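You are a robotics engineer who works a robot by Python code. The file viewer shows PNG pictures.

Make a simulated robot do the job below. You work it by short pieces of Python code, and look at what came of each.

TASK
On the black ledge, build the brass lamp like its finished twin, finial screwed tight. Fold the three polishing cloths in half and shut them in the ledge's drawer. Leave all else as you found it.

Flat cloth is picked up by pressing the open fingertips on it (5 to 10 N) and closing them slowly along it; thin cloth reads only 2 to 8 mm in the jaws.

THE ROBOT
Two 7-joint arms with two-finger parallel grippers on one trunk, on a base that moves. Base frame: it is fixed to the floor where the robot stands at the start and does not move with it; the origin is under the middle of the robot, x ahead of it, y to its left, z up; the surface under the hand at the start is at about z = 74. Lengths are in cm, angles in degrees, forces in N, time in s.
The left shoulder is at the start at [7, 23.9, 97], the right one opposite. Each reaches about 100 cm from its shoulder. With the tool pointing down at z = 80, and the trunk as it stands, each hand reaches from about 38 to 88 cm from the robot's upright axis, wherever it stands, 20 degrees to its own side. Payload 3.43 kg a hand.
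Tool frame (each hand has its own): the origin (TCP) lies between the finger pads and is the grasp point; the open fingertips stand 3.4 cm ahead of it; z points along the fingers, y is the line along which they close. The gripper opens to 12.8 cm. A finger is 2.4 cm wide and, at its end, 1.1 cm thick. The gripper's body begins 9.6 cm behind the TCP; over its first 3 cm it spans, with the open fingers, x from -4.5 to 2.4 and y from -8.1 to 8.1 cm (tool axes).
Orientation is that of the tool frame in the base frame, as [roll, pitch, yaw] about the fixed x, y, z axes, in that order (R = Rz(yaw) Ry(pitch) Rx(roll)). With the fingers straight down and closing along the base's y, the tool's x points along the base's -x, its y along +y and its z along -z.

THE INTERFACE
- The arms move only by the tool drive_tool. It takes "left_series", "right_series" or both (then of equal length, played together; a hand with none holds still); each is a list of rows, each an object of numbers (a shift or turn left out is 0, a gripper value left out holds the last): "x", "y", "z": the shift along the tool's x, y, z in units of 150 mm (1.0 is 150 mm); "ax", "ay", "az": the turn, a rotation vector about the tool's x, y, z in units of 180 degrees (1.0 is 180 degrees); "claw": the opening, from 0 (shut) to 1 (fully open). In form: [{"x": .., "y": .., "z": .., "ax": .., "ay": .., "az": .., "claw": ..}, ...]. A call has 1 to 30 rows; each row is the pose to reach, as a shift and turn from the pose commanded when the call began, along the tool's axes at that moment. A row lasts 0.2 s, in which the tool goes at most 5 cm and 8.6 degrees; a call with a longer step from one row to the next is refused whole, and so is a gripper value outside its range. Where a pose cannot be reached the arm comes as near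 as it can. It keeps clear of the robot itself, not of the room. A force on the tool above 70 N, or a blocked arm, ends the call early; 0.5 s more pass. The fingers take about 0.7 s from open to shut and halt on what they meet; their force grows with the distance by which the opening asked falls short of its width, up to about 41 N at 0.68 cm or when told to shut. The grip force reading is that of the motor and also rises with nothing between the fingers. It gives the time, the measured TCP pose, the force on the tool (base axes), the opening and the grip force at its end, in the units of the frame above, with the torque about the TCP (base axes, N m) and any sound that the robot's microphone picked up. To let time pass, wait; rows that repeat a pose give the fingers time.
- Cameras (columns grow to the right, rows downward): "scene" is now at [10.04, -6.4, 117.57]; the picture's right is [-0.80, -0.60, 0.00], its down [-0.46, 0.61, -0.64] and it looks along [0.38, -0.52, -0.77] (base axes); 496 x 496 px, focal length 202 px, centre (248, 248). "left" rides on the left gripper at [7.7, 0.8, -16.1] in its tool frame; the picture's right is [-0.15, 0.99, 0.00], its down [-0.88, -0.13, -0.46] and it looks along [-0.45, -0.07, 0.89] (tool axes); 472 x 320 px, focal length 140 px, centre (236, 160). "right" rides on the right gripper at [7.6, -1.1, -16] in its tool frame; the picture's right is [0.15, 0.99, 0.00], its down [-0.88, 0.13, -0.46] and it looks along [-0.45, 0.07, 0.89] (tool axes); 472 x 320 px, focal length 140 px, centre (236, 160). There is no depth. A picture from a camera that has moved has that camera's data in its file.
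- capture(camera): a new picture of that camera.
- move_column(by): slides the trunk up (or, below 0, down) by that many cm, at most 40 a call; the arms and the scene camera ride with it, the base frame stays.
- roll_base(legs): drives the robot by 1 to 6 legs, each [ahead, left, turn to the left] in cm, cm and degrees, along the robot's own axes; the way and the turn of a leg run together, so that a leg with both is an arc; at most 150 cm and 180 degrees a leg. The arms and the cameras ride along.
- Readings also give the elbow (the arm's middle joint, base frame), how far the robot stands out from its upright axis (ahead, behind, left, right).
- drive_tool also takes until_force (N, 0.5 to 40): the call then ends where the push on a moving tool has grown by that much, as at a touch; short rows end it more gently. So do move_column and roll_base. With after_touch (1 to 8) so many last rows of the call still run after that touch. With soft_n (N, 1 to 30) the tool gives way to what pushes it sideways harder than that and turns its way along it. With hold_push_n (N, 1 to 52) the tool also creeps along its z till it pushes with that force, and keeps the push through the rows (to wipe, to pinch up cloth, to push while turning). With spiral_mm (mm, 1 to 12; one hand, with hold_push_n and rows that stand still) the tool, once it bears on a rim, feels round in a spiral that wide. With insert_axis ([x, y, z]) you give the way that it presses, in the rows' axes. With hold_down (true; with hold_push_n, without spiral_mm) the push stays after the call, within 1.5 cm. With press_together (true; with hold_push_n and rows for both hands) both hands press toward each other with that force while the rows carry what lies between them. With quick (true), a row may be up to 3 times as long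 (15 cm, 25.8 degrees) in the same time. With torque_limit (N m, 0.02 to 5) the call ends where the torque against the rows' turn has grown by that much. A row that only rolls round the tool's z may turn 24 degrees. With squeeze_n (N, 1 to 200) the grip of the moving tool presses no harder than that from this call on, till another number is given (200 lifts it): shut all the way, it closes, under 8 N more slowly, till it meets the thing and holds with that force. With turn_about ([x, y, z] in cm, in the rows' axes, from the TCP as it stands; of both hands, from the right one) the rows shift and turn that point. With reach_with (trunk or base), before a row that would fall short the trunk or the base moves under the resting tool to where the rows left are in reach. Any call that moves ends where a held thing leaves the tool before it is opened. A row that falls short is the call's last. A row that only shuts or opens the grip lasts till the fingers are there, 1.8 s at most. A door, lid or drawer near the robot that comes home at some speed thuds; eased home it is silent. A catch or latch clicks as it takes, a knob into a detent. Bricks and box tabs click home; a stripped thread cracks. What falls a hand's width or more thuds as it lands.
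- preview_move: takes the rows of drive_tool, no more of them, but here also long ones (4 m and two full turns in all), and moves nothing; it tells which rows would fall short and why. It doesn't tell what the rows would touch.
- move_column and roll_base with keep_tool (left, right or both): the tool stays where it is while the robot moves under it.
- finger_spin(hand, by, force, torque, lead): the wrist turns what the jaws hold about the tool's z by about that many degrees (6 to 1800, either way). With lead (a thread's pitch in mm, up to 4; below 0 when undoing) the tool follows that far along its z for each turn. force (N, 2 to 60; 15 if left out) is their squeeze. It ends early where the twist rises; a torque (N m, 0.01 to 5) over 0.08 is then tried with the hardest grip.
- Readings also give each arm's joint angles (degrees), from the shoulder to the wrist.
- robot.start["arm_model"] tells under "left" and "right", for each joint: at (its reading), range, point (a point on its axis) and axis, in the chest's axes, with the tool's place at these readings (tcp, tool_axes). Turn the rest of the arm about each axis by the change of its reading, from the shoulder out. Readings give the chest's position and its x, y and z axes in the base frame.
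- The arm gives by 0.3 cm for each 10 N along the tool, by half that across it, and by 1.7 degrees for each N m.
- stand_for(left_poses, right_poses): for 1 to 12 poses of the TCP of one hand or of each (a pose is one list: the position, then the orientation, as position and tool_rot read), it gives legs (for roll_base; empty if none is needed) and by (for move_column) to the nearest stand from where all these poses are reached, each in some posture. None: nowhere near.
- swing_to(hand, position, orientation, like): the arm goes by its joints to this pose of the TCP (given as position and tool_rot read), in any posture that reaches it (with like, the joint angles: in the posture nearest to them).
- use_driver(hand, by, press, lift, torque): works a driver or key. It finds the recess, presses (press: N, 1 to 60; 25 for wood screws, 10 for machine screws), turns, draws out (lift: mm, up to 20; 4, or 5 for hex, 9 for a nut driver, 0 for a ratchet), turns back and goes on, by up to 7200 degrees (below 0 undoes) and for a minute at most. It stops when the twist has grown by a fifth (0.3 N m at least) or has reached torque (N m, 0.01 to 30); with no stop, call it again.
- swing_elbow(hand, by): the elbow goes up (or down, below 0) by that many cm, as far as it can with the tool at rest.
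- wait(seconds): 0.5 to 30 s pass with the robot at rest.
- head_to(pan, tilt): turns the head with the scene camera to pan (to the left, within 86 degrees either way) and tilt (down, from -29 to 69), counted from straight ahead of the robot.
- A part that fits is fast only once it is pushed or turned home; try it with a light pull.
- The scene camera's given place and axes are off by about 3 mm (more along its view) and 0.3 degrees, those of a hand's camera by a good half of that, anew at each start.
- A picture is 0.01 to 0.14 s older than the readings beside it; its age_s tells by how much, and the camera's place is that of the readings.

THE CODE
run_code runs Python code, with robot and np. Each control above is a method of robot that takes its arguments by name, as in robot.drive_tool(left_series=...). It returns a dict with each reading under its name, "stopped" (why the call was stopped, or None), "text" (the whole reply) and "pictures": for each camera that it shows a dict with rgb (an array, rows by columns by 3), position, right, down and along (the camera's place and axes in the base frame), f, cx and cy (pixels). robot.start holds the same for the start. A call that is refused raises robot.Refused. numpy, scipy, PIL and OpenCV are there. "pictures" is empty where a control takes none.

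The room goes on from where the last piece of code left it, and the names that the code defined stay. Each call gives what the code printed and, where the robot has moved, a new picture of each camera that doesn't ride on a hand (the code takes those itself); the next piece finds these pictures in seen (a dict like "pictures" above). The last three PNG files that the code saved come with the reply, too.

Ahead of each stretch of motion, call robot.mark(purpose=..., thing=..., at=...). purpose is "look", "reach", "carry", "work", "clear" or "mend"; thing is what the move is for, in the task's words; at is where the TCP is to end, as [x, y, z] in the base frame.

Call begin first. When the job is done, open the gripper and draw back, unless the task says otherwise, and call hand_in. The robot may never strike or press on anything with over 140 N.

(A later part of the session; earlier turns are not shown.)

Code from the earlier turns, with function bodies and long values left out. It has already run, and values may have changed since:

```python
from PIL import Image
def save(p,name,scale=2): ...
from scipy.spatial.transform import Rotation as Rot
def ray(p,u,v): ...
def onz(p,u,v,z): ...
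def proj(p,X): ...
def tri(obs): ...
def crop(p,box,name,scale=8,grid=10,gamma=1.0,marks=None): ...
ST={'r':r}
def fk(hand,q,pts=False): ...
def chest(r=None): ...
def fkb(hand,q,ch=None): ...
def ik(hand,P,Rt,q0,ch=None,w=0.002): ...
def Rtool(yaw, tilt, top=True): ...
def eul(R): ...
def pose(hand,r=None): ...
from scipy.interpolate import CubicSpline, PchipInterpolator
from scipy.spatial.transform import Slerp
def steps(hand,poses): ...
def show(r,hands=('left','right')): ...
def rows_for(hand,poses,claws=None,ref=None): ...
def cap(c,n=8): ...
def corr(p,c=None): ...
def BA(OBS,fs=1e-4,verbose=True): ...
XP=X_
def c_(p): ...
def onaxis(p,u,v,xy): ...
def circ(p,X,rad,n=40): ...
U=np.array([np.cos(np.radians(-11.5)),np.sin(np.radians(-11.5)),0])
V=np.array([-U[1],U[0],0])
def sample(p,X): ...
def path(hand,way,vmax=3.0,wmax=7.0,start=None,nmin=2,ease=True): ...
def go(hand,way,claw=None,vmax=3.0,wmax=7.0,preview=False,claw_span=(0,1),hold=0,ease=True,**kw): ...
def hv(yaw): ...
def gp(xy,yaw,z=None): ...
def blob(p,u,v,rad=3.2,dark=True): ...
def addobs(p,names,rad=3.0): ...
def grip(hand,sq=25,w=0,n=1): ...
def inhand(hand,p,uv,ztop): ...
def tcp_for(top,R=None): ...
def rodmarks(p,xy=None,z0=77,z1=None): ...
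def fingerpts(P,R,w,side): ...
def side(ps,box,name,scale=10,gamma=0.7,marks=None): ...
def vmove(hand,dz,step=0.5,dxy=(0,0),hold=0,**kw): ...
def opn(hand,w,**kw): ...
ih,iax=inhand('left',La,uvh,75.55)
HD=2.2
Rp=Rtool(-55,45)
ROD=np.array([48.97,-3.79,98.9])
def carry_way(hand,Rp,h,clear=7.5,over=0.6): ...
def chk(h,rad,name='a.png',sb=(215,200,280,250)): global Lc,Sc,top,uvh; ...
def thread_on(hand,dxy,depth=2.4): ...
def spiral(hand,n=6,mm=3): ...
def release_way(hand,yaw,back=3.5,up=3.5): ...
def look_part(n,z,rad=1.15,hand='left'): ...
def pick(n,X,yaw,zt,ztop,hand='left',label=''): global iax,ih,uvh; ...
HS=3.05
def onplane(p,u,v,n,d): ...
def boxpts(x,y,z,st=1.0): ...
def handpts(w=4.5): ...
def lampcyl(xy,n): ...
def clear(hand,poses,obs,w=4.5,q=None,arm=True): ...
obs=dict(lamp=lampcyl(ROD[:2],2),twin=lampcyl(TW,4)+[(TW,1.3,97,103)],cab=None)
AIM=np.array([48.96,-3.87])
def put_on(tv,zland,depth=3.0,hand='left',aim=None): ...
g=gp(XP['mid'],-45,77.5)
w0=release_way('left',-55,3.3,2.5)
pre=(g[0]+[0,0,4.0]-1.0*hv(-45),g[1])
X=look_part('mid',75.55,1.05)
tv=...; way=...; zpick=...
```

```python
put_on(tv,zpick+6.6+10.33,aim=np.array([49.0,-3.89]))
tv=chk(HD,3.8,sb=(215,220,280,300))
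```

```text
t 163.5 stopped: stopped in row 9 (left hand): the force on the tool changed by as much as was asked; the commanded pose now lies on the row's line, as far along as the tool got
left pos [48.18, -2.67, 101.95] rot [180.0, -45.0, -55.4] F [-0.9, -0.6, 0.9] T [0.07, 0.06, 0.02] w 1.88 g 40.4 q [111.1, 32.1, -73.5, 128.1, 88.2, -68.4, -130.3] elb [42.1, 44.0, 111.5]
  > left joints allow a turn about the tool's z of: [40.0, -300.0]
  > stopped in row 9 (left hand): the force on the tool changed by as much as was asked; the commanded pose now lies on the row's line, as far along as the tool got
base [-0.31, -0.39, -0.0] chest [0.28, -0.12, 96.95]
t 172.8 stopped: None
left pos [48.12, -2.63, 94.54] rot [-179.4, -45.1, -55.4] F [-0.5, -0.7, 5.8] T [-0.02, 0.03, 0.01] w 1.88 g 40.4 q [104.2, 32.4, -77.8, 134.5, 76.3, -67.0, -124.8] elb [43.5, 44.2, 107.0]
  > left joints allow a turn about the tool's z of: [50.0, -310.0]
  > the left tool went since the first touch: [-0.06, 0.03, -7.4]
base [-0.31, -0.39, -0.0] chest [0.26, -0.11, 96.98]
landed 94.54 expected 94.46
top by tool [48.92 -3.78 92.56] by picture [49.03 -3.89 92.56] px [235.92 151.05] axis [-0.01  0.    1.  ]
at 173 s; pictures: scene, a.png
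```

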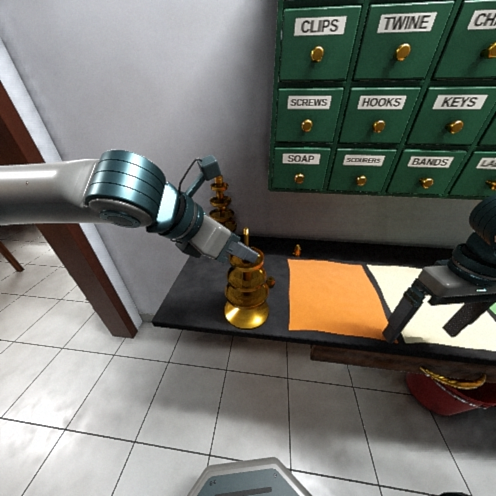

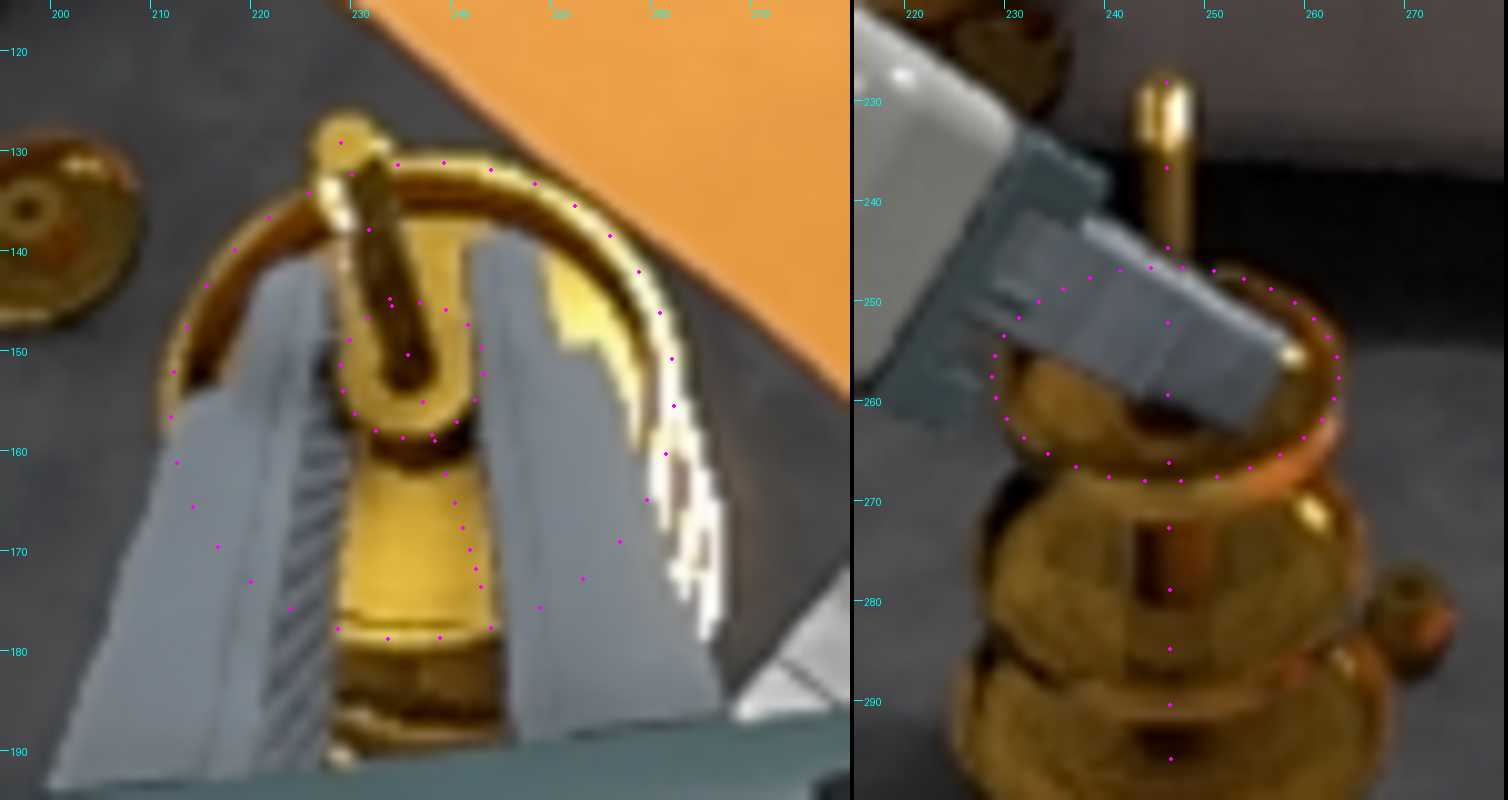

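```python
ROD[:2]=[48.94,-3.82]
obs['lamp']=lampcyl(ROD[:2],3)
def gpt(xy,yaw,t,z,dh=0.0,top=True):
    tr=np.radians(t);h=3.4*np.sin(tr)-1.2*np.cos(tr)+dh
    return (np.array([xy[0],xy[1],z])-h*hv(yaw),Rtool(yaw,t,top))
for t in (20,25,30,35):
    for yaw in (-35,-45,-55,-65): print('small',t,yaw,clear('left',[gpt(XP['small'],yaw,t,77.8,0.4)],obs,w=2.7))
for yaw in (165,175,185,195): print('A',yaw,clear('right',[(np.r_[XP['A'][:2],77.3],Rtool(yaw,0))],obs,q=[91,31,-85,106,-88,95,-110]))
```

```text
small 20 -35 ({'lamp': 1.7, 'twin': 8.3, 'cab': 0.0}, np.float64(0.0), array([  94.,   11.,  -91.,   90.,   80.,  -75., -135.]))
small 20 -45 ({'lamp': 2.2, 'twin': 7.3, 'cab': 0.0}, np.float64(0.0), array([  93.,   12.,  -90.,   89.,   82.,  -74., -147.]))
small 20 -55 ({'lamp': 1.8, 'twin': 6.6, 'cab': 0.0}, np.float64(0.0), array([  92.,   13.,  -88.,   87.,   85.,  -73., -160.]))
small 20 -65 ({'lamp': 2.1, 'twin': 6.2, 'cab': 0.0}, np.float64(0.25), array([  93.,   13.,  -90.,   86.,   90.,  -71., -172.]))
small 25 -35 ({'lamp': 0.3, 'twin': 9.1, 'cab': 0.7}, np.float64(0.0), array([  94.,   14.,  -92.,   95.,   75.,  -72., -131.]))
small 25 -45 ({'lamp': 1.0, 'twin': 7.8, 'cab': 0.9}, np.float64(0.0), array([  93.,   15.,  -90.,   94.,   78.,  -69., -144.]))
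small 25 -55 ({'lamp': 0.7, 'twin': 6.8, 'cab': 1.2}, np.float64(0.0), array([  91.,   16.,  -89.,   92.,   82.,  -68., -157.]))
small 25 -65 ({'lamp': 1.6, 'twin': 6.2, 'cab': 1.4}, np.float64(0.0), array([  90.,   16.,  -86.,   89.,   86.,  -69., -172.]))
small 30 -35 ({'lamp': 0.0, 'twin': 9.9, 'cab': 2.3}, np.float64(0.0), array([  93.,   16.,  -92.,   99.,   69.,  -69., -127.]))
small 30 -45 ({'lamp': 0.0, 'twin': 8.4, 'cab': 2.6}, np.float64(0.0), array([  92.,   18.,  -91.,   98.,   73.,  -65., -140.]))
small 30 -55 ({'lamp': 0.0, 'twin': 7.2, 'cab': 2.9}, np.float64(0.0), array([  91.,   19.,  -89.,   96.,   79.,  -63., -155.]))
small 30 -65 ({'lamp': 1.5, 'twin': 6.2, 'cab': 3.1}, np.float64(0.0), array([  89.,   19.,  -86.,   93.,   84.,  -64., -170.]))
small 35 -35 ({'lamp': 0.0, 'twin': 10.1, 'cab': 3.9}, np.float64(0.0), array([  91.,   18.,  -92.,  104.,   62.,  -67., -123.]))
small 35 -45 ({'lamp': 0.0, 'twin': 9.1, 'cab': 4.2}, np.float64(0.0), array([  91.,   20.,  -91.,  102.,   67.,  -62., -137.]))
small 35 -55 ({'lamp': 0.0, 'twin': 7.6, 'cab': 4.5}, np.float64(0.0), array([  90.,   21.,  -90.,  100.,   74.,  -59., -152.]))
small 35 -65 ({'lamp': 1.5, 'twin': 6.4, 'cab': 4.7}, np.float64(0.0), array([  87.,   22.,  -86.,   96.,   82.,  -59., -169.]))
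A 165 ({'lamp': 0.5, 'twin': 15.6, 'cab': 3.2}, np.float64(0.0), array([ 91.,  31., -85., 106., -88.,  95., -90.]))
A 175 ({'lamp': 0.5, 'twin': 16.5, 'cab': 3.0}, np.float64(0.0), array([  91.,   31.,  -85.,  106.,  -88.,   95., -100.]))
A 185 ({'lamp': 0.6, 'twin': 17.6, 'cab': 2.6}, np.float64(0.0), array([  91.,   31.,  -85.,  106.,  -88.,   95., -110.]))
A 195 ({'lamp': 0.1, 'twin': 18.4, 'cab': 2.4}, np.float64(0.0), array([  91.,   31.,  -85.,  106.,  -88.,   95., -120.]))
at 173 s; pictures: none, as the robot has not moved
```

```python
def handpts(w=4.5):
    hw=max(6.7,w/2+1.8)
    a=[boxpts((-4.5,2.4),(-hw,hw),(-14.5,-9.6)),boxpts((5.8,10.3),(-2.9,2.9),(-19.2,-15))]
    for rad,z0,z1 in ((4.0,-20,-14.5),(5.0,-28,-20)):
        a.append(np.array([[rad*np.cos(t),rad*np.sin(t),z] for t in np.linspace(0,6.28,20) for z in np.linspace(z0,z1,7)]))
    a.append(boxpts((-6,-3),(-2,2),(-19,-14.5)))
    for s_ in (1,-1):
        a.append(boxpts((-1.2,1.2),(w/2,w/2+1.1),(0,3.5))*[1,s_,1]);a.append(boxpts((-1.3,1.3),(w/2,w/2+2),(-9.6,0))*[1,s_,1])
    return np.vstack(a)
for t in (30,35,45):
    for yaw in (-50,-55,-60): print('small',t,yaw,clear('left',[gpt(XP['small'],yaw,t,77.8,0.4)],obs,w=2.7))
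for yaw in (165,175,180,185,195): print('A',yaw,clear('right',[(np.r_[XP['A'][:2],z],Rtool(yaw,0)) for z in (77.3,80,84,88)],obs,q=[91,31,-85,106,-88,95,-110]))
```

```text
small 30 -50 ({'lamp': 0.6, 'twin': 9.0, 'cab': 3.2}, np.float64(0.0), array([  91.,   18.,  -90.,   97.,   76.,  -64., -147.]))
small 30 -55 ({'lamp': 1.1, 'twin': 8.5, 'cab': 3.4}, np.float64(0.0), array([  91.,   19.,  -89.,   96.,   79.,  -63., -155.]))
small 30 -60 ({'lamp': 1.9, 'twin': 8.0, 'cab': 3.5}, np.float64(0.0), array([  90.,   19.,  -88.,   95.,   81.,  -63., -163.]))
small 35 -50 ({'lamp': 0.0, 'twin': 9.5, 'cab': 4.9}, np.float64(0.0), array([  90.,   21.,  -91.,  101.,   71.,  -60., -144.]))
small 35 -55 ({'lamp': 0.8, 'twin': 8.9, 'cab': 5.0}, np.float64(0.0), array([  90.,   21.,  -90.,  100.,   74.,  -59., -152.]))
small 35 -60 ({'lamp': 1.9, 'twin': 8.3, 'cab': 5.1}, np.float64(0.0), array([  89.,   22.,  -88.,   98.,   78.,  -58., -161.]))
small 45 -50 ({'lamp': 0.0, 'twin': 10.5, 'cab': 8.3}, np.float64(0.0), array([  87.,   25.,  -90.,  108.,   58.,  -53., -138.]))
small 45 -55 ({'lamp': 0.0, 'twin': 9.9, 'cab': 8.5}, np.float64(0.0), array([  87.,   26.,  -90.,  106.,   64.,  -50., -146.]))
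small 45 -60 ({'lamp': 1.0, 'twin': 9.1, 'cab': 8.6}, np.float64(0.0), array([  86.,   27.,  -89.,  104.,   70.,  -48., -156.]))
A 165 ({'lamp': 0.5, 'twin': 16.5, 'cab': 3.0}, np.float64(0.0), array([100.,  30., -81., 102., -79., 102., -91.]))
A 175 ({'lamp': 0.7, 'twin': 17.1, 'cab': 2.9}, np.float64(0.0), array([  99.,   30.,  -81.,  102.,  -79.,  102., -101.]))
A 180 ({'lamp': 1.3, 'twin': 17.4, 'cab': 2.8}, np.float64(0.0), array([  99.,   30.,  -81.,  102.,  -79.,  102., -106.]))
A 185 ({'lamp': 0.9, 'twin': 17.9, 'cab': 2.8}, np.float64(0.0), array([  99.,   30.,  -80.,  102.,  -79.,  102., -111.]))
A 195 ({'lamp': 0.3, 'twin': 18.8, 'cab': 2.1}, np.float64(0.0), array([  99.,   30.,  -80.,  102.,  -79.,  102., -121.]))
at 173 s; pictures: none, as the robot has not moved
```

```python
def path_n(hand,way,n,vmax=3.0,wmax=7.0):
    P0_,R0_=pose(hand)
    Ps=np.array([P0_]+[np.array(w[0],float) for w in way]);Rs=Rot.from_matrix([R0_]+[w[1] for w in way])
    seg=[max(np.linalg.norm(Ps[i+1]-Ps[i])/vmax,np.degrees((Rs[i].inv()*Rs[i+1]).magnitude())/wmax,1e-3) for i in range(len(way))]
    T=np.r_[0,np.cumsum(seg)];fp=PchipInterpolator(T,Ps);fr=Slerp(T,Rs)
    w=np.ones(n)
    if n>=5: w[0]=w[-1]=0.35;w[1]=w[-2]=0.75
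    t=np.minimum(np.cumsum(w)/w.sum()*T[-1],T[-1])
    return [(fp(x),fr(x).as_matrix()) for x in t],t/T[-1]
def go2(wl,wr,cl=None,cr=None,vmax=3.0,wmax=7.0,span=(0.3,0.9),preview=False,**kw):
    n=max(len(path('left',wl,vmax,wmax)[0]),len(path('right',wr,vmax,wmax)[0]));a={}
    for hand,w,c in (('left',wl,cl),('right',wr,cr)):
        poses,f=path_n(hand,w,n,vmax,wmax);w0=ST['r'][hand+'_width'];f=np.clip((f-span[0])/(span[1]-span[0]),0,1)
        a[hand+'_series']=rows_for(hand,poses,None if c is None else [None if x<=0 else w0+(c-w0)*x for x in f])
    if preview: print(n,robot.preview_move(**a)['text']);return
    r=robot.drive_tool(**a,**kw);show(r);return r
Rv=Rtool(180,0)
w0=release_way('left',-55,3.2,3.5)
wl=[w0,(np.array([52,7,96]),Rtool(-57,42)),(np.array([61,9,89]),Rtool(-60,35))]
wr=[(np.array([46,-30,85]),Rv),(np.array([56,-19,84]),Rv),(np.array([57.2,-12.6,81.8]),Rv)]
print(clear('left',path('left',wl)[0][3:],obs),clear('right',path('right',wr)[0],obs))
go2(wl,wr,preview=True)
```

```text
({'lamp': 2.6, 'twin': 13.3, 'cab': 19.8}, np.float64(0.0), array([  96.,   43.,  -80.,  112.,   93.,  -67., -169.])) ({'lamp': 2.4, 'twin': 18.4, 'cab': 2.4}, np.float64(0.0), array([  81.,   28.,  -64.,  105.,  -92.,  113., -105.]))
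15 every row is in reach
at 173 s; pictures: scene
```

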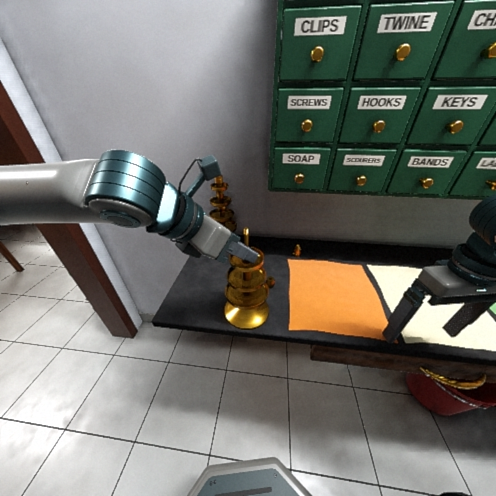

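```python
wl=[w0,(np.array([52,7,96]),Rtool(-54,42)),(np.array([60,9,90]),Rtool(-52,35))]
robot.mark(purpose="clear",thing="third dish",at=wl[-1][0].tolist())
opn('left',3.2)
robot.mark(purpose="reach",thing="fourth spacer of the lamp",at=[57.2,-11.8,77.4])
go2(wl,wr,cl=None,cr=4.6,span=(0.1,0.7))
X=look_part('A',76.35,hand='right')
Rr1=cap('right');save(Rr1,'b.png',2.5)
```

```text
t 174.2 stopped: None
left pos [48.13, -2.6, 94.56] rot [-179.6, -45.0, -55.3] F [-0.4, 0.2, 0.3] T [0.0, -0.06, 0.03] w 3.19 g 0.1 q [104.3, 32.4, -77.8, 134.4, 76.6, -67.0, -124.9] elb [43.5, 44.2, 107.0]
  > left joints allow a turn about the tool's z of: [50.0, -310.0]
base [-0.31, -0.39, -0.0] chest [0.3, -0.11, 96.96]
t 178.5 stopped: None
left pos [59.98, 8.97, 89.75] rot [-179.6, -34.8, -52.2] F [0.0, -0.3, -0.2] T [0.01, -0.02, 0.0] w 3.19 g 0.1 q [98.4, 42.9, -80.5, 117.3, 87.7, -68.8, -154.6] elb [40.1, 50.8, 102.5]
right pos [57.17, -12.58, 81.89] rot [-179.9, 0.3, 180.0] F [-0.1, -0.6, -1.1] T [0.1, -0.02, 0.02] w 4.61 g 0.0 q [93.4, 31.8, -80.9, 106.3, -84.6, 99.5, -104.9] elb [45.0, -43.8, 99.8]
  > left joints allow a turn about the tool's z of: [10.0, -320.0]
  > right joints allow a turn about the tool's z of: [280.0, -60.0]
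base [-0.31, -0.39, -0.0] chest [0.42, 0.02, 97.03]
A [242.31 143.05] [ 57.31 -11.43  76.35] [ 57.21 -11.77  76.31]
at 178 s; pictures: scene, a.png, b.png
```

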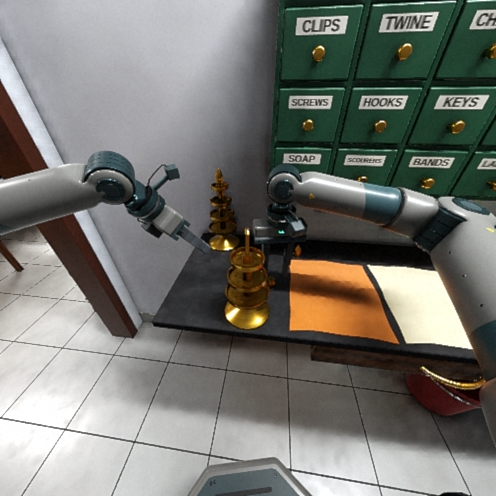

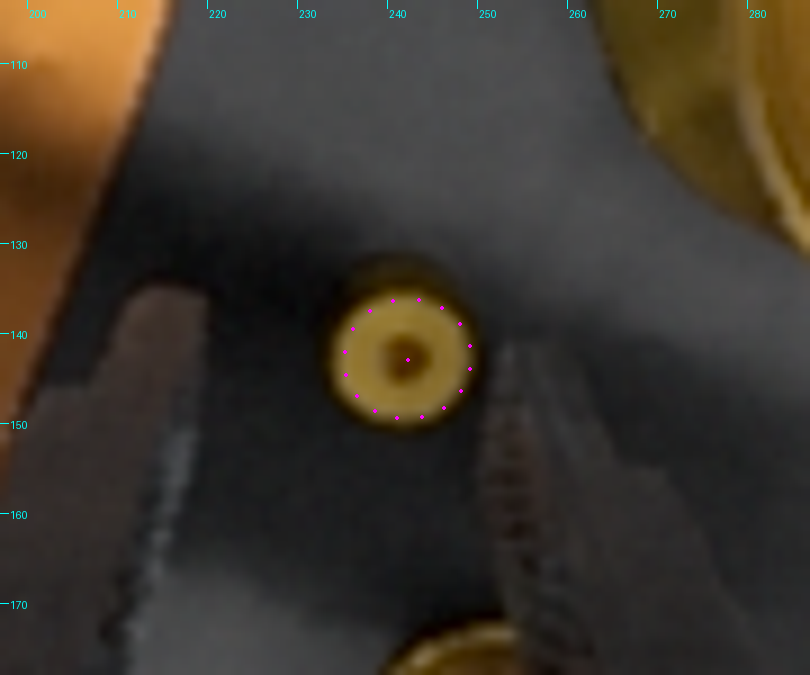

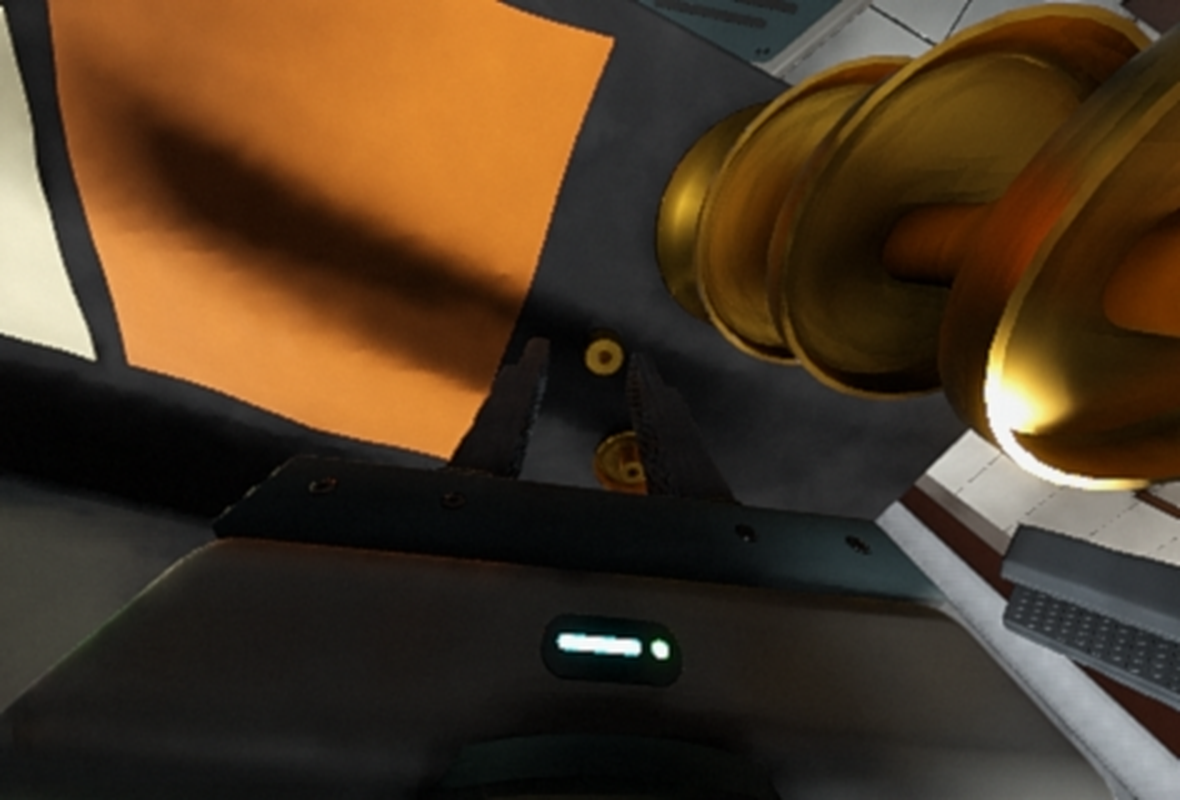

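```python
P,R=pose('right')
m=[proj(Rr1,x) for s_ in (1,-1) for x in fingerpts(P,R,4.61,s_)]
m+=[proj(Rr1,XP[n]) for n in ['A','small','oc1','oc2']]
print(np.round(m,1))
crop(Rr1,(165,120,285,200),'a.png',10,gamma=0.5,marks=m)
crop(Rr1,(220,0,270,40),'b.png',12,gamma=0.7,marks=m)
```

```text
[[249.1 155.6]
 [252.2 140.8]
 [251.3 166.6]
 [255.1 150. ]
 [256.1 156.5]
 [259.6 141.9]
 [259.5 167.6]
 [263.8 151.1]
 [219.1 151.6]
 [220.7 136.4]
 [216.4 162.1]
 [218.  144.9]
 [211.8 150.6]
 [213.  135.3]
 [207.8 161. ]
 [208.9 143.7]
 [240.4 142.1]
 [251.6 186.7]
 [191.8 185. ]
 [244.4  22.2]]
at 178 s; pictures: a.png, b.png
```

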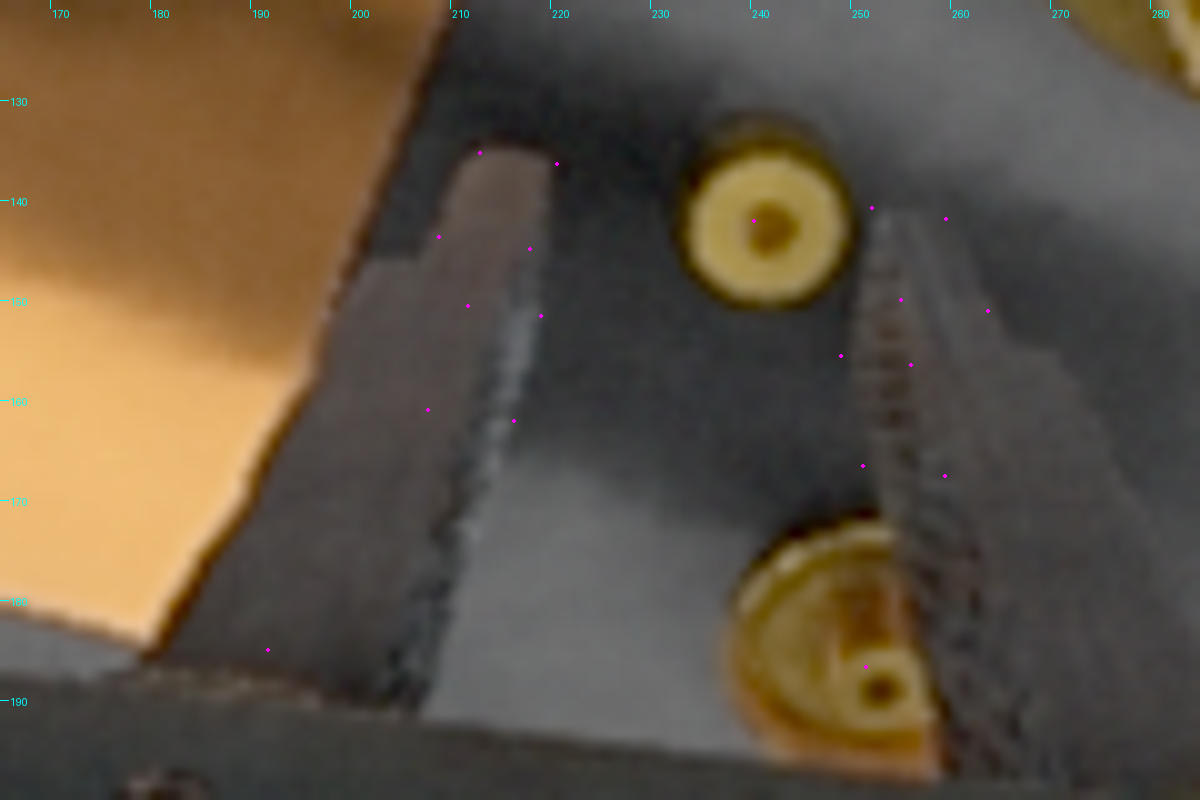

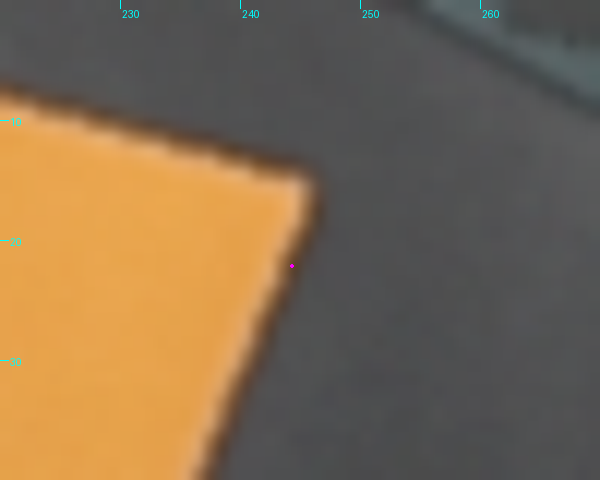

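```python
print(onz(Rr1,241.7,142.8,76.9),onz(Rr1,253,188.7,76.1),onz(Rr1,246.3,14.5,74.1))
XA=np.array([57.13,-11.62])
go('right',[(np.r_[XA+[0,-0.1],79.8],Rv),(np.r_[XA,77.7],Rv)],vmax=1.3,until_force=5)
r=robot.drive_tool(right_series=[{'claw':0.0}]*2);show(r,('right',))
Rr2=cap('right');uvh=blob(Rr2,*proj(Rr2,np.r_[XA,76.9]),3.5);print(uvh)
ih,iax=inhand('right',Rr2,uvh,76.9);print(ih,iax)
zpick=ST['r']['right_position'][2]
P,R=pose('right')
crop(Rr2,(200,115,280,185),'a.png',11,gamma=0.5,marks=[proj(Rr2,x) for s_ in (1,-1) for x in fingerpts(P,R,ST['r']['right_width'],s_)]+circ(Rr2,P+R@ih,1.15,16))
```

```text
[ 57.08 -11.59  76.9 ] [66.46 -7.75 76.1 ] [ 41.36 -13.53  74.1 ]
t 180.8 stopped: None
right pos [57.07, -11.56, 77.77] rot [-179.9, -0.3, 180.0] F [0.0, 0.3, 1.4] T [-0.05, -0.01, 0.01] w 4.61 g 0.0 q [91.0, 31.0, -84.1, 106.6, -87.2, 96.0, -104.2] elb [45.4, -43.2, 98.0]
  > right joints allow a turn about the tool's z of: [280.0, -60.0]
base [-0.31, -0.39, -0.0] chest [0.43, 0.03, 96.94]
t 181.5 stopped: None
right pos [57.06, -11.56, 77.76] rot [-179.9, -0.3, 179.9] F [0.8, -0.2, 1.0] T [-0.08, 0.08, 0.0] w 2.61 g 41.0 q [91.0, 30.9, -84.1, 106.6, -87.2, 96.0, -104.1] elb [45.4, -43.2, 98.0]
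  > right joints allow a turn about the tool's z of: [280.0, -60.0]
base [-0.31, -0.39, -0.0] chest [0.42, 0.02, 96.94]
(np.float64(235.55770750988142), np.float64(154.04071146245062))
[-0.07  0.07  0.86] [ 0.01 -0.   -1.  ]
at 182 s; pictures: scene, a.png
```

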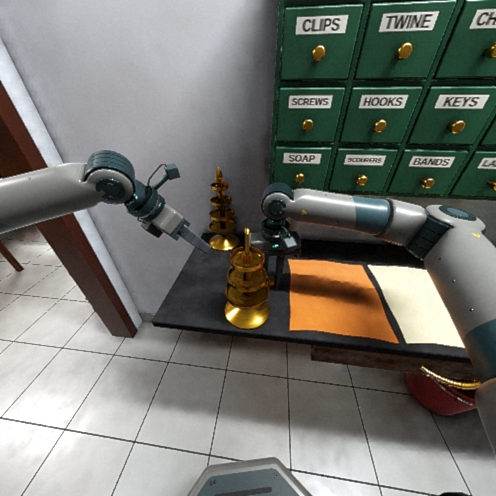

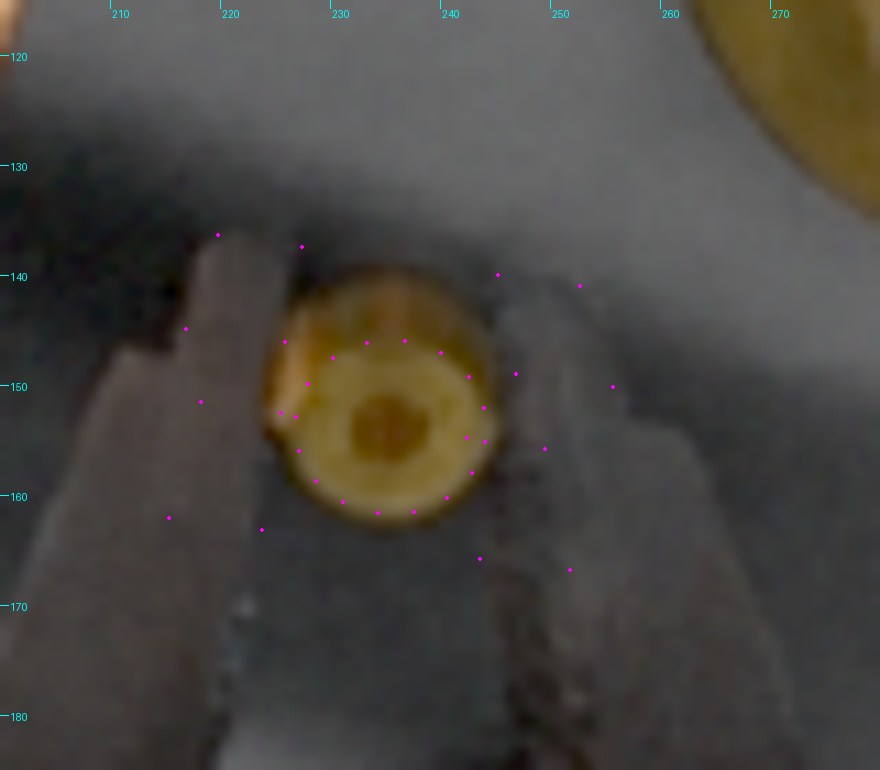

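```python
P,R=pose('right')
way=[(P+[0,-0.1,1.5],Rv),(P+[0,-0.8,12],Rv),(np.array([55.5,-10.5,101]),Rv),(np.array([51.3,-4.6,104.6]),Rv)]
print(clear('right',path('right',way,2.2)[0][:-2],obs,w=2.6))
go('right',way+[(np.array([49,-3.7,104]),Rv)],preview=True,vmax=2.2)
robot.mark(purpose="carry",thing="fourth spacer onto the lamp's rod",at=[48.9,-3.7,96.9])
go('right',way,vmax=2.2)
Rr3=cap('right');Sx=cap('scene')
RODR=np.array([48.9,-3.65,99.4])
P,R=pose('right')
side([Rr3,Sx],[(205,105,285,185),(215,190,280,250)],'a.png',10,marks=[circ(Rr3,RODR,0.4,12)+circ(Rr3,P+R@ih,1.15,16),[]],gamma=0.6)
```

```text
({'lamp': 1.9, 'twin': 17.6, 'cab': 2.8}, np.float64(0.0), array([ 113.,   22.,  -74.,   94.,  -65.,  111., -100.]))
18 [2.42 0.17] every row is in reach
t 185.6 stopped: None
right pos [51.28, -4.73, 104.6] rot [179.8, 0.0, -180.0] F [1.1, -0.2, -0.4] T [0.05, 0.19, 0.0] w 2.61 g 40.4 q [123.3, 21.0, -86.5, 94.6, -57.4, 101.5, -101.9] elb [41.3, -36.2, 119.8]
  > right joints allow a turn about the tool's z of: [310.0, -70.0]
base [-0.31, -0.39, -0.0] chest [0.41, 0.06, 97.04]
at 186 s; pictures: scene, a.png
```

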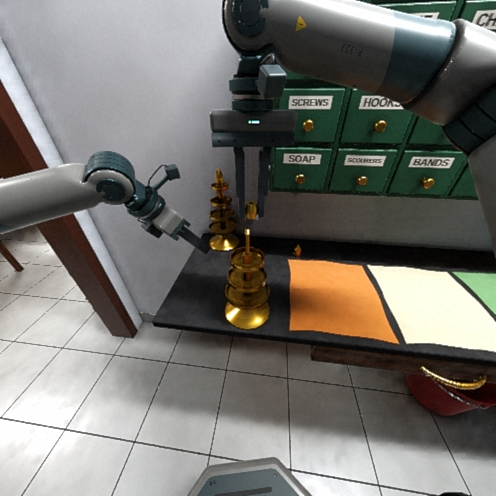

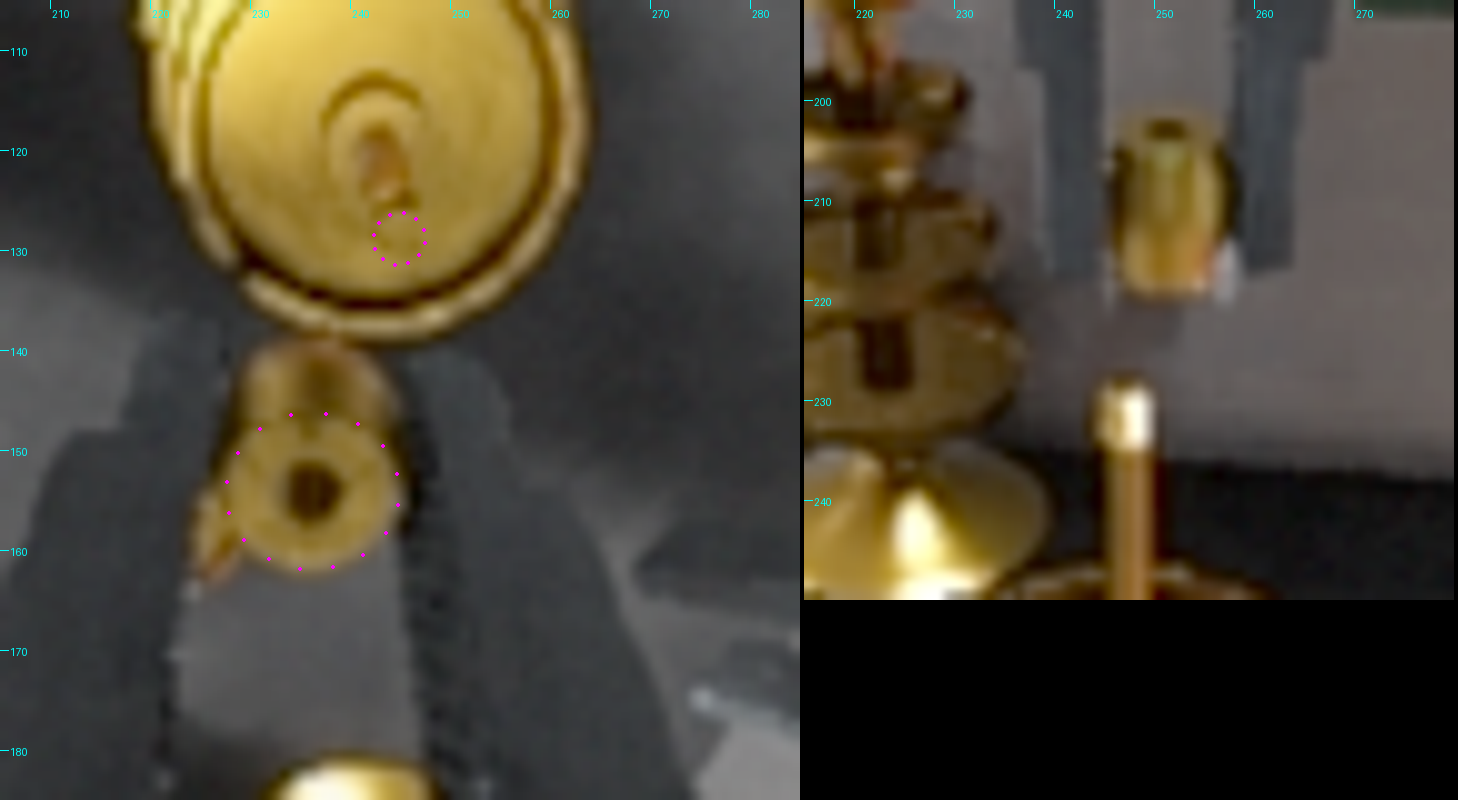

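```python
print(onz(Rr3,244.3,128.3,99.4),onz(Rr3,242.3,117.3,93.05))
uvh=blob(Rr3,*proj(Rr3,P+R@ih),3.5);print(uvh,onz(Rr3,*uvh,(P+R@ih)[2]),P+R@ih)
print('scene: rod',onplane(c_(Sx),247.3,232,np.array([1.,0,0]),48.94),'spacer',onplane(c_(Sx),251.7,210,np.array([1.,0,0]),51.35))
a=Rr3['rgb'][108:140,228:260].astype(float);a=(a-a.mean((0,1)))*3+128
Image.fromarray(np.clip(a,0,255).astype(np.uint8)).resize((800,800),Image.BICUBIC).save('a.png')
```

```text
[48.82 -3.76 99.4 ] [48.33 -3.86 93.05]
(np.float64(236.3321695160125), np.float64(154.29879605104742)) [ 51.34  -4.65 103.74] [ 51.35  -4.66 103.74]
scene: rod [48.94 -3.87 98.14] spacer [ 51.35  -4.97 101.76]
at 186 s; pictures: a.png
```

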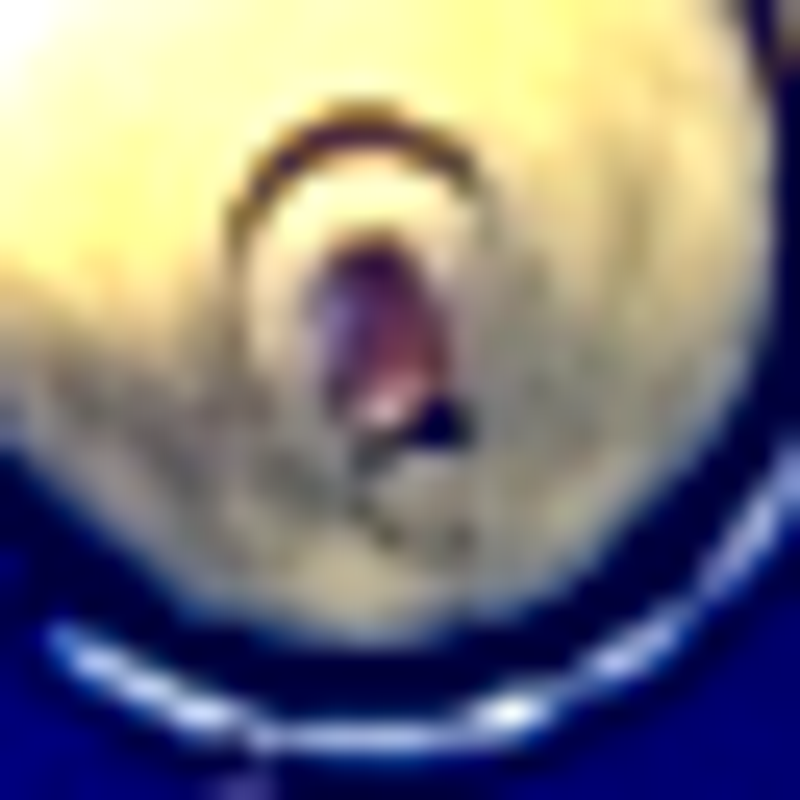

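```python
print(onz(Rr3,244.8,128.0,99.4),onz(Rr3,242.6,119.4,93.05))
RODR=np.array([48.8,-3.65,99.4])
go('right',[(np.r_[RODR[:2],RODR[2]+3+0.6]-Rv@ih,Rv)],vmax=1.0)
P,R=pose('right');tv=P+R@ih;print(tv)
put_on(tv,zpick+8.82+10.33,hand='right',aim=RODR[:2])
P,R=pose('right');print(P+R@ih)
Rr4=cap('right');Sx=cap('scene')
side([Rr4,Sx],[(205,115,285,185),(215,205,280,275)],'a.png',10,gamma=0.6)
```

```text
[48.76 -3.69 99.4 ] [48.71 -3.74 93.05]
t 187.3 stopped: None
right pos [48.76, -3.66, 103.88] rot [179.7, 0.1, -180.0] F [0.7, -0.3, -0.5] T [0.08, 0.12, 0.01] w 2.61 g 40.8 q [124.3, 20.7, -86.7, 98.8, -55.8, 99.1, -98.0] elb [41.0, -36.1, 120.4]
  > right joints allow a turn about the tool's z of: [310.0, -80.0]
base [-0.31, -0.39, -0.0] chest [0.4, 0.06, 96.99]
[ 48.83  -3.59 103.02]
t 189.8 stopped: None
right pos [48.74, -3.72, 100.86] rot [179.8, 0.0, -180.0] F [-0.2, 0.6, 0.3] T [-0.12, -0.03, 0.01] w 2.61 g 40.9 q [121.9, 21.5, -87.3, 102.3, -57.9, 96.7, -96.4] elb [41.8, -36.6, 118.9]
  > right joints allow a turn about the tool's z of: [310.0, -80.0]
base [-0.31, -0.39, -0.0] chest [0.41, 0.06, 96.99]
t 192.3 stopped: stopped in row 8 (right hand): the force on the tool changed by as much as was asked; the commanded pose now lies on the row's line, as far along as the tool got
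right pos [48.74, -3.81, 96.97] rot [179.7, 0.0, -180.0] F [-0.3, 1.1, -0.1] T [-0.11, -0.08, -0.01] w 2.61 g 41.2 q [119.4, 22.2, -89.2, 106.3, -60.7, 93.3, -94.8] elb [42.6, -37.1, 117.1]
  > right joints allow a turn about the tool's z of: [310.0, -80.0]
  > stopped in row 8 (right hand): the force on the tool changed by as much as was asked; the commanded pose now lies on the row's line, as far along as the tool got
base [-0.31, -0.39, -0.0] chest [0.4, 0.07, 96.93]
landed 96.97 expected 96.91000000000001
[48.81 -3.74 96.11]
at 192 s; pictures: scene, a.png
```

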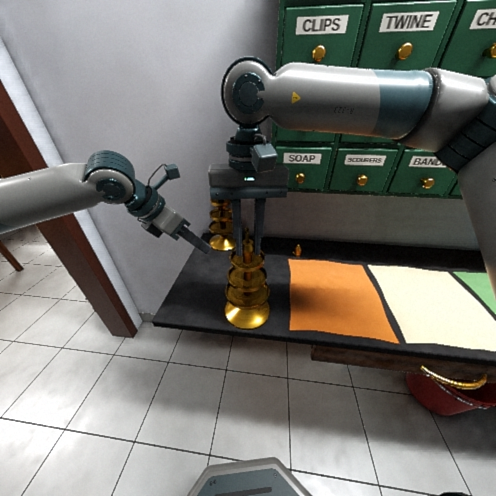

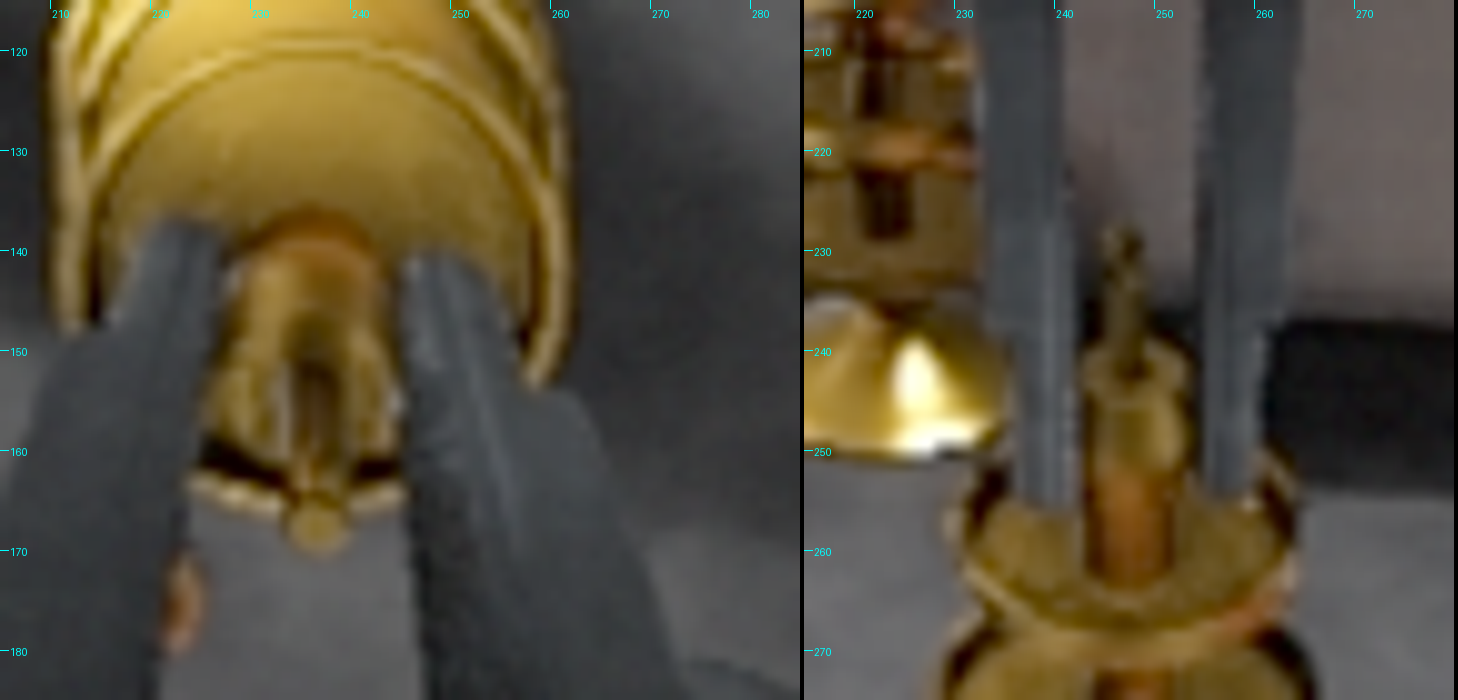

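```python
print('rod tip by right cam',onz(Rr4,236.6,167.3,99.4))
def clear(hand,poses,obs,w=4.5,q=None,arm=True):
    HP=handpts(w);res={}
    q=q or ST['r'][hand+'_joint angles'];emax=0;Q=[]
    for P,R in poses:
        W=P+HP@R.T;rad=np.zeros(len(W))
        if arm:
            q,e=ik(hand,P,R,q);emax=max(emax,e);o=fkb(hand,q)[2];Q.append(q)
            A=np.vstack([np.linspace(o[3],o[5],15),np.linspace(o[1],o[3],15)]);W=np.vstack([W,A]);rad=np.r_[rad,np.full(15,5.0),np.full(15,6.5)]
        for name,cyls in obs.items():
            if name=='cab':
                d=np.minimum(np.linalg.norm(np.c_[np.clip(69.5-W@U,0,None),np.clip(W@V-2.4,0,None),np.clip(98.7-W[:,2],0,None)],axis=1),
                  np.linalg.norm(np.c_[np.clip(66.5-W@U,0,None),np.clip(W@V+4,0,None),np.clip(101.5-W[:,2],0,None)],axis=1))
            else:
                d=np.min([np.hypot(np.clip(np.hypot(*(W[:,:2]-xy).T)-r_,0,None),np.clip(np.maximum(z0-W[:,2],W[:,2]-z1),0,None)) for xy,r_,z0,z1 in cyls],0)
            res[name]=min(res.get(name,99),round(float((d-rad).min()),1))
    return res,round(emax,2),(np.round(Q[-1]) if arm else None)
XF=np.array([71.5,-24.05])
for yaw in (0,15,30):
    for t in (35,40,45): print(yaw,t,clear('right',[gpt(XF,yaw,t,77.8,0,False)],obs))
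for yaw in (30,40,50): print('setdown',yaw,clear('right',[gpt([60,-12],yaw,40,77.8,0,False)],obs))
for yaw in (0,10,20,30): print('vert',yaw,clear('right',[(np.array([60,-12,77.8]),Rtool(yaw,0,False))],obs))
gs=gpt(XP['small'],-60,35,78,0.3)
wl=[(np.array([63,1,86]),Rtool(-58,35)),(gs[0]+[0,0,4]-0.5*hv(-60),gs[1])]
gf=gpt(XF,20,42,77.8,0,False)
P,R=pose('right')
wr=[(P+[0,0,7],R),(np.array([50,-14,104]),Rtool(3,5,False)),(np.array([57,-25,92]),Rtool(12,28,False)),(gf[0]+[0,0,3.5]-4.5*hv(20),gf[1])]
print(clear('left',path('left',wl)[0],obs,w=3),clear('right',path('right',wr)[0][4:],obs))
go2(wl,wr,preview=True)
```

```text
rod tip by right cam [48.88 -3.69 99.4 ]
0 35 ({'lamp': 12.7, 'twin': 18.7, 'cab': 2.2}, np.float64(0.0), array([ 101.,   46., -105.,  110., -119.,   67., -107.]))
0 40 ({'lamp': 12.3, 'twin': 18.8, 'cab': 3.9}, np.float64(0.0), array([  99.,   47., -105.,  113., -127.,   67., -103.]))
0 45 ({'lamp': 11.7, 'twin': 18.9, 'cab': 5.7}, np.float64(0.0), array([  97.,   48., -104.,  117., -135.,   67.,  -99.]))
15 35 ({'lamp': 14.9, 'twin': 18.7, 'cab': 1.3}, np.float64(0.0), array([ 100.,   50., -104.,  108., -113.,   58., -128.]))
15 40 ({'lamp': 14.6, 'twin': 18.8, 'cab': 3.0}, np.float64(0.0), array([  98.,   52., -103.,  112., -121.,   56., -123.]))
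15 45 ({'lamp': 14.2, 'twin': 18.9, 'cab': 4.7}, np.float64(0.0), array([  96.,   54., -102.,  115., -129.,   54., -118.]))
30 35 ({'lamp': 16.9, 'twin': 19.0, 'cab': 0.0}, np.float64(0.0), array([  98.,   52., -102.,  105., -102.,   52., -152.]))
30 40 ({'lamp': 16.7, 'twin': 19.1, 'cab': 1.4}, np.float64(0.0), array([  97.,   55., -102.,  108., -107.,   47., -149.]))
30 45 ({'lamp': 16.7, 'twin': 19.2, 'cab': 3.5}, np.float64(0.0), array([  96.,   57., -102.,  110., -114.,   42., -145.]))
setdown 30 ({'lamp': 1.3, 'twin': 18.7, 'cab': 11.5}, np.float64(0.0), array([  95.,   47.,  -99.,  130., -126.,   62., -116.]))
setdown 40 ({'lamp': 2.4, 'twin': 18.5, 'cab': 10.2}, np.float64(0.0), array([  95.,   50.,  -99.,  128., -119.,   54., -132.]))
setdown 50 ({'lamp': 3.4, 'twin': 18.0, 'cab': 9.0}, np.float64(0.0), array([  95.,   52.,  -99.,  124., -109.,   48., -150.]))
vert 0 ({'lamp': 1.8, 'twin': 14.9, 'cab': 1.2}, np.float64(0.0), array([ 103.,   30., -101.,  100.,  -80.,   83., -111.]))
vert 10 ({'lamp': 3.3, 'twin': 15.8, 'cab': 1.2}, np.float64(0.0), array([ 102.,   30., -101.,  100.,  -80.,   83., -121.]))
vert 20 ({'lamp': 2.6, 'twin': 16.6, 'cab': 1.2}, np.float64(0.0), array([ 102.,   30., -100.,  100.,  -81.,   84., -131.]))
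vert 30 ({'lamp': 2.2, 'twin': 16.9, 'cab': 1.2}, np.float64(0.0), array([ 102.,   30., -100.,  100.,  -81.,   84., -141.]))
({'lamp': 2.1, 'twin': 9.2, 'cab': 6.1}, np.float64(0.0), array([  92.,   22.,  -86.,   98.,   81.,  -61., -161.])) ({'lamp': 1.5, 'twin': 22.8, 'cab': 2.3}, np.float64(0.0), array([  95.,   60.,  -94.,  120., -118.,   59., -131.]))
19 every row is in reach
at 192 s; pictures: scene
```

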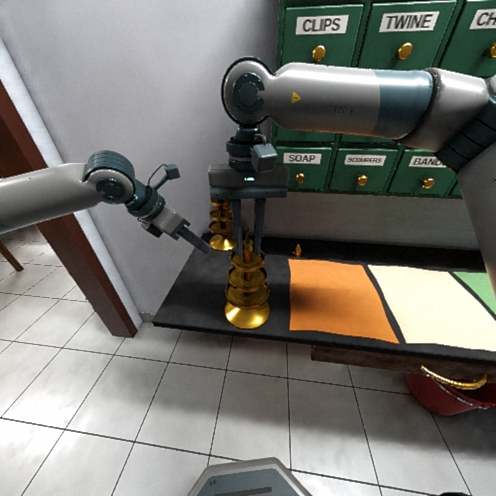

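```python
gf=gpt(XF,8,42,77.8,0,False)
wr=[(P+[0,0,4.5],R),(P+[0,-0.6,7.8],R),(np.array([49.5,-13,104]),Rtool(2,5,False)),(np.array([55,-23,92]),Rtool(6,30,False)),(gf[0]+[0,0,3.5]-4.5*hv(8),gf[1])]
ps=path('right',wr)[0]
print([clear('right',[p_],obs,arm=False)[0]['lamp'] for p_ in ps],clear('right',ps[4:],obs))
robot.mark(purpose="clear",thing="fourth spacer",at=(P+[0,0,7.8]).tolist())
opn('right',4.4)
robot.mark(purpose="reach",thing="smallest dish of the lamp, and the finial",at=gs[0].tolist())
go2(wl,wr,cl=2.7,cr=None,vmax=2.8)
X=look_part('small',75.6,1.05)
Rr5=cap('right');crop(Rr5,(190,90,290,190),'b.png',9,gamma=0.5,marks=[proj(Rr5,np.r_[XF,z]) for z in (73.9,75.5,77,78.7)])
```

```text
[1.7, 1.7, 1.8, 2.4, 2.1, 3.6, 6.0, 8.0, 8.8, 9.5, 10.4, 11.2, 11.7, 11.1, 11.1, 11.6, 12.0, 12.3, 12.5] ({'lamp': 2.1, 'twin': 21.9, 'cab': 4.6}, np.float64(0.0), array([  98.,   55.,  -97.,  123., -125.,   68., -112.]))
t 192.8 stopped: None
right pos [48.74, -3.75, 96.99] rot [179.8, 0.0, -180.0] F [-0.9, 0.8, -0.3] T [-0.13, -0.17, -0.01] w 4.41 g 0.2 q [119.4, 22.1, -89.2, 106.2, -60.7, 93.3, -94.8] elb [42.6, -37.1, 117.1]
  > right joints allow a turn about the tool's z of: [310.0, -80.0]
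base [-0.31, -0.39, -0.0] chest [0.4, 0.06, 96.94]
t 198.3 stopped: None
left pos [65.56, -6.45, 81.99] rot [179.7, -34.9, -59.8] F [0.3, 0.1, -0.6] T [-0.08, -0.02, -0.05] w 2.78 g 0.2 q [91.8, 22.5, -85.4, 99.5, 81.4, -61.6, -160.4] elb [47.8, 37.3, 98.5]
right pos [65.68, -24.93, 81.38] rot [-179.7, 41.8, -171.6] F [2.3, -0.8, 1.3] T [0.1, 0.5, 0.17] w 4.41 g 0.0 q [97.6, 54.8, -95.9, 123.3, -124.7, 69.0, -112.0] elb [34.2, -57.1, 100.3]
  > left joints allow a turn about the tool's z of: [10.0, -360.0]
  > right joints allow a turn about the tool's z of: [330.0, -80.0]
base [-0.31, -0.39, -0.0] chest [0.42, -0.09, 96.94]
small [237.62 153.52] [66.36 -7.78 75.6 ] [66.51 -7.96 75.44]
at 198 s; pictures: scene, a.png, b.png
```

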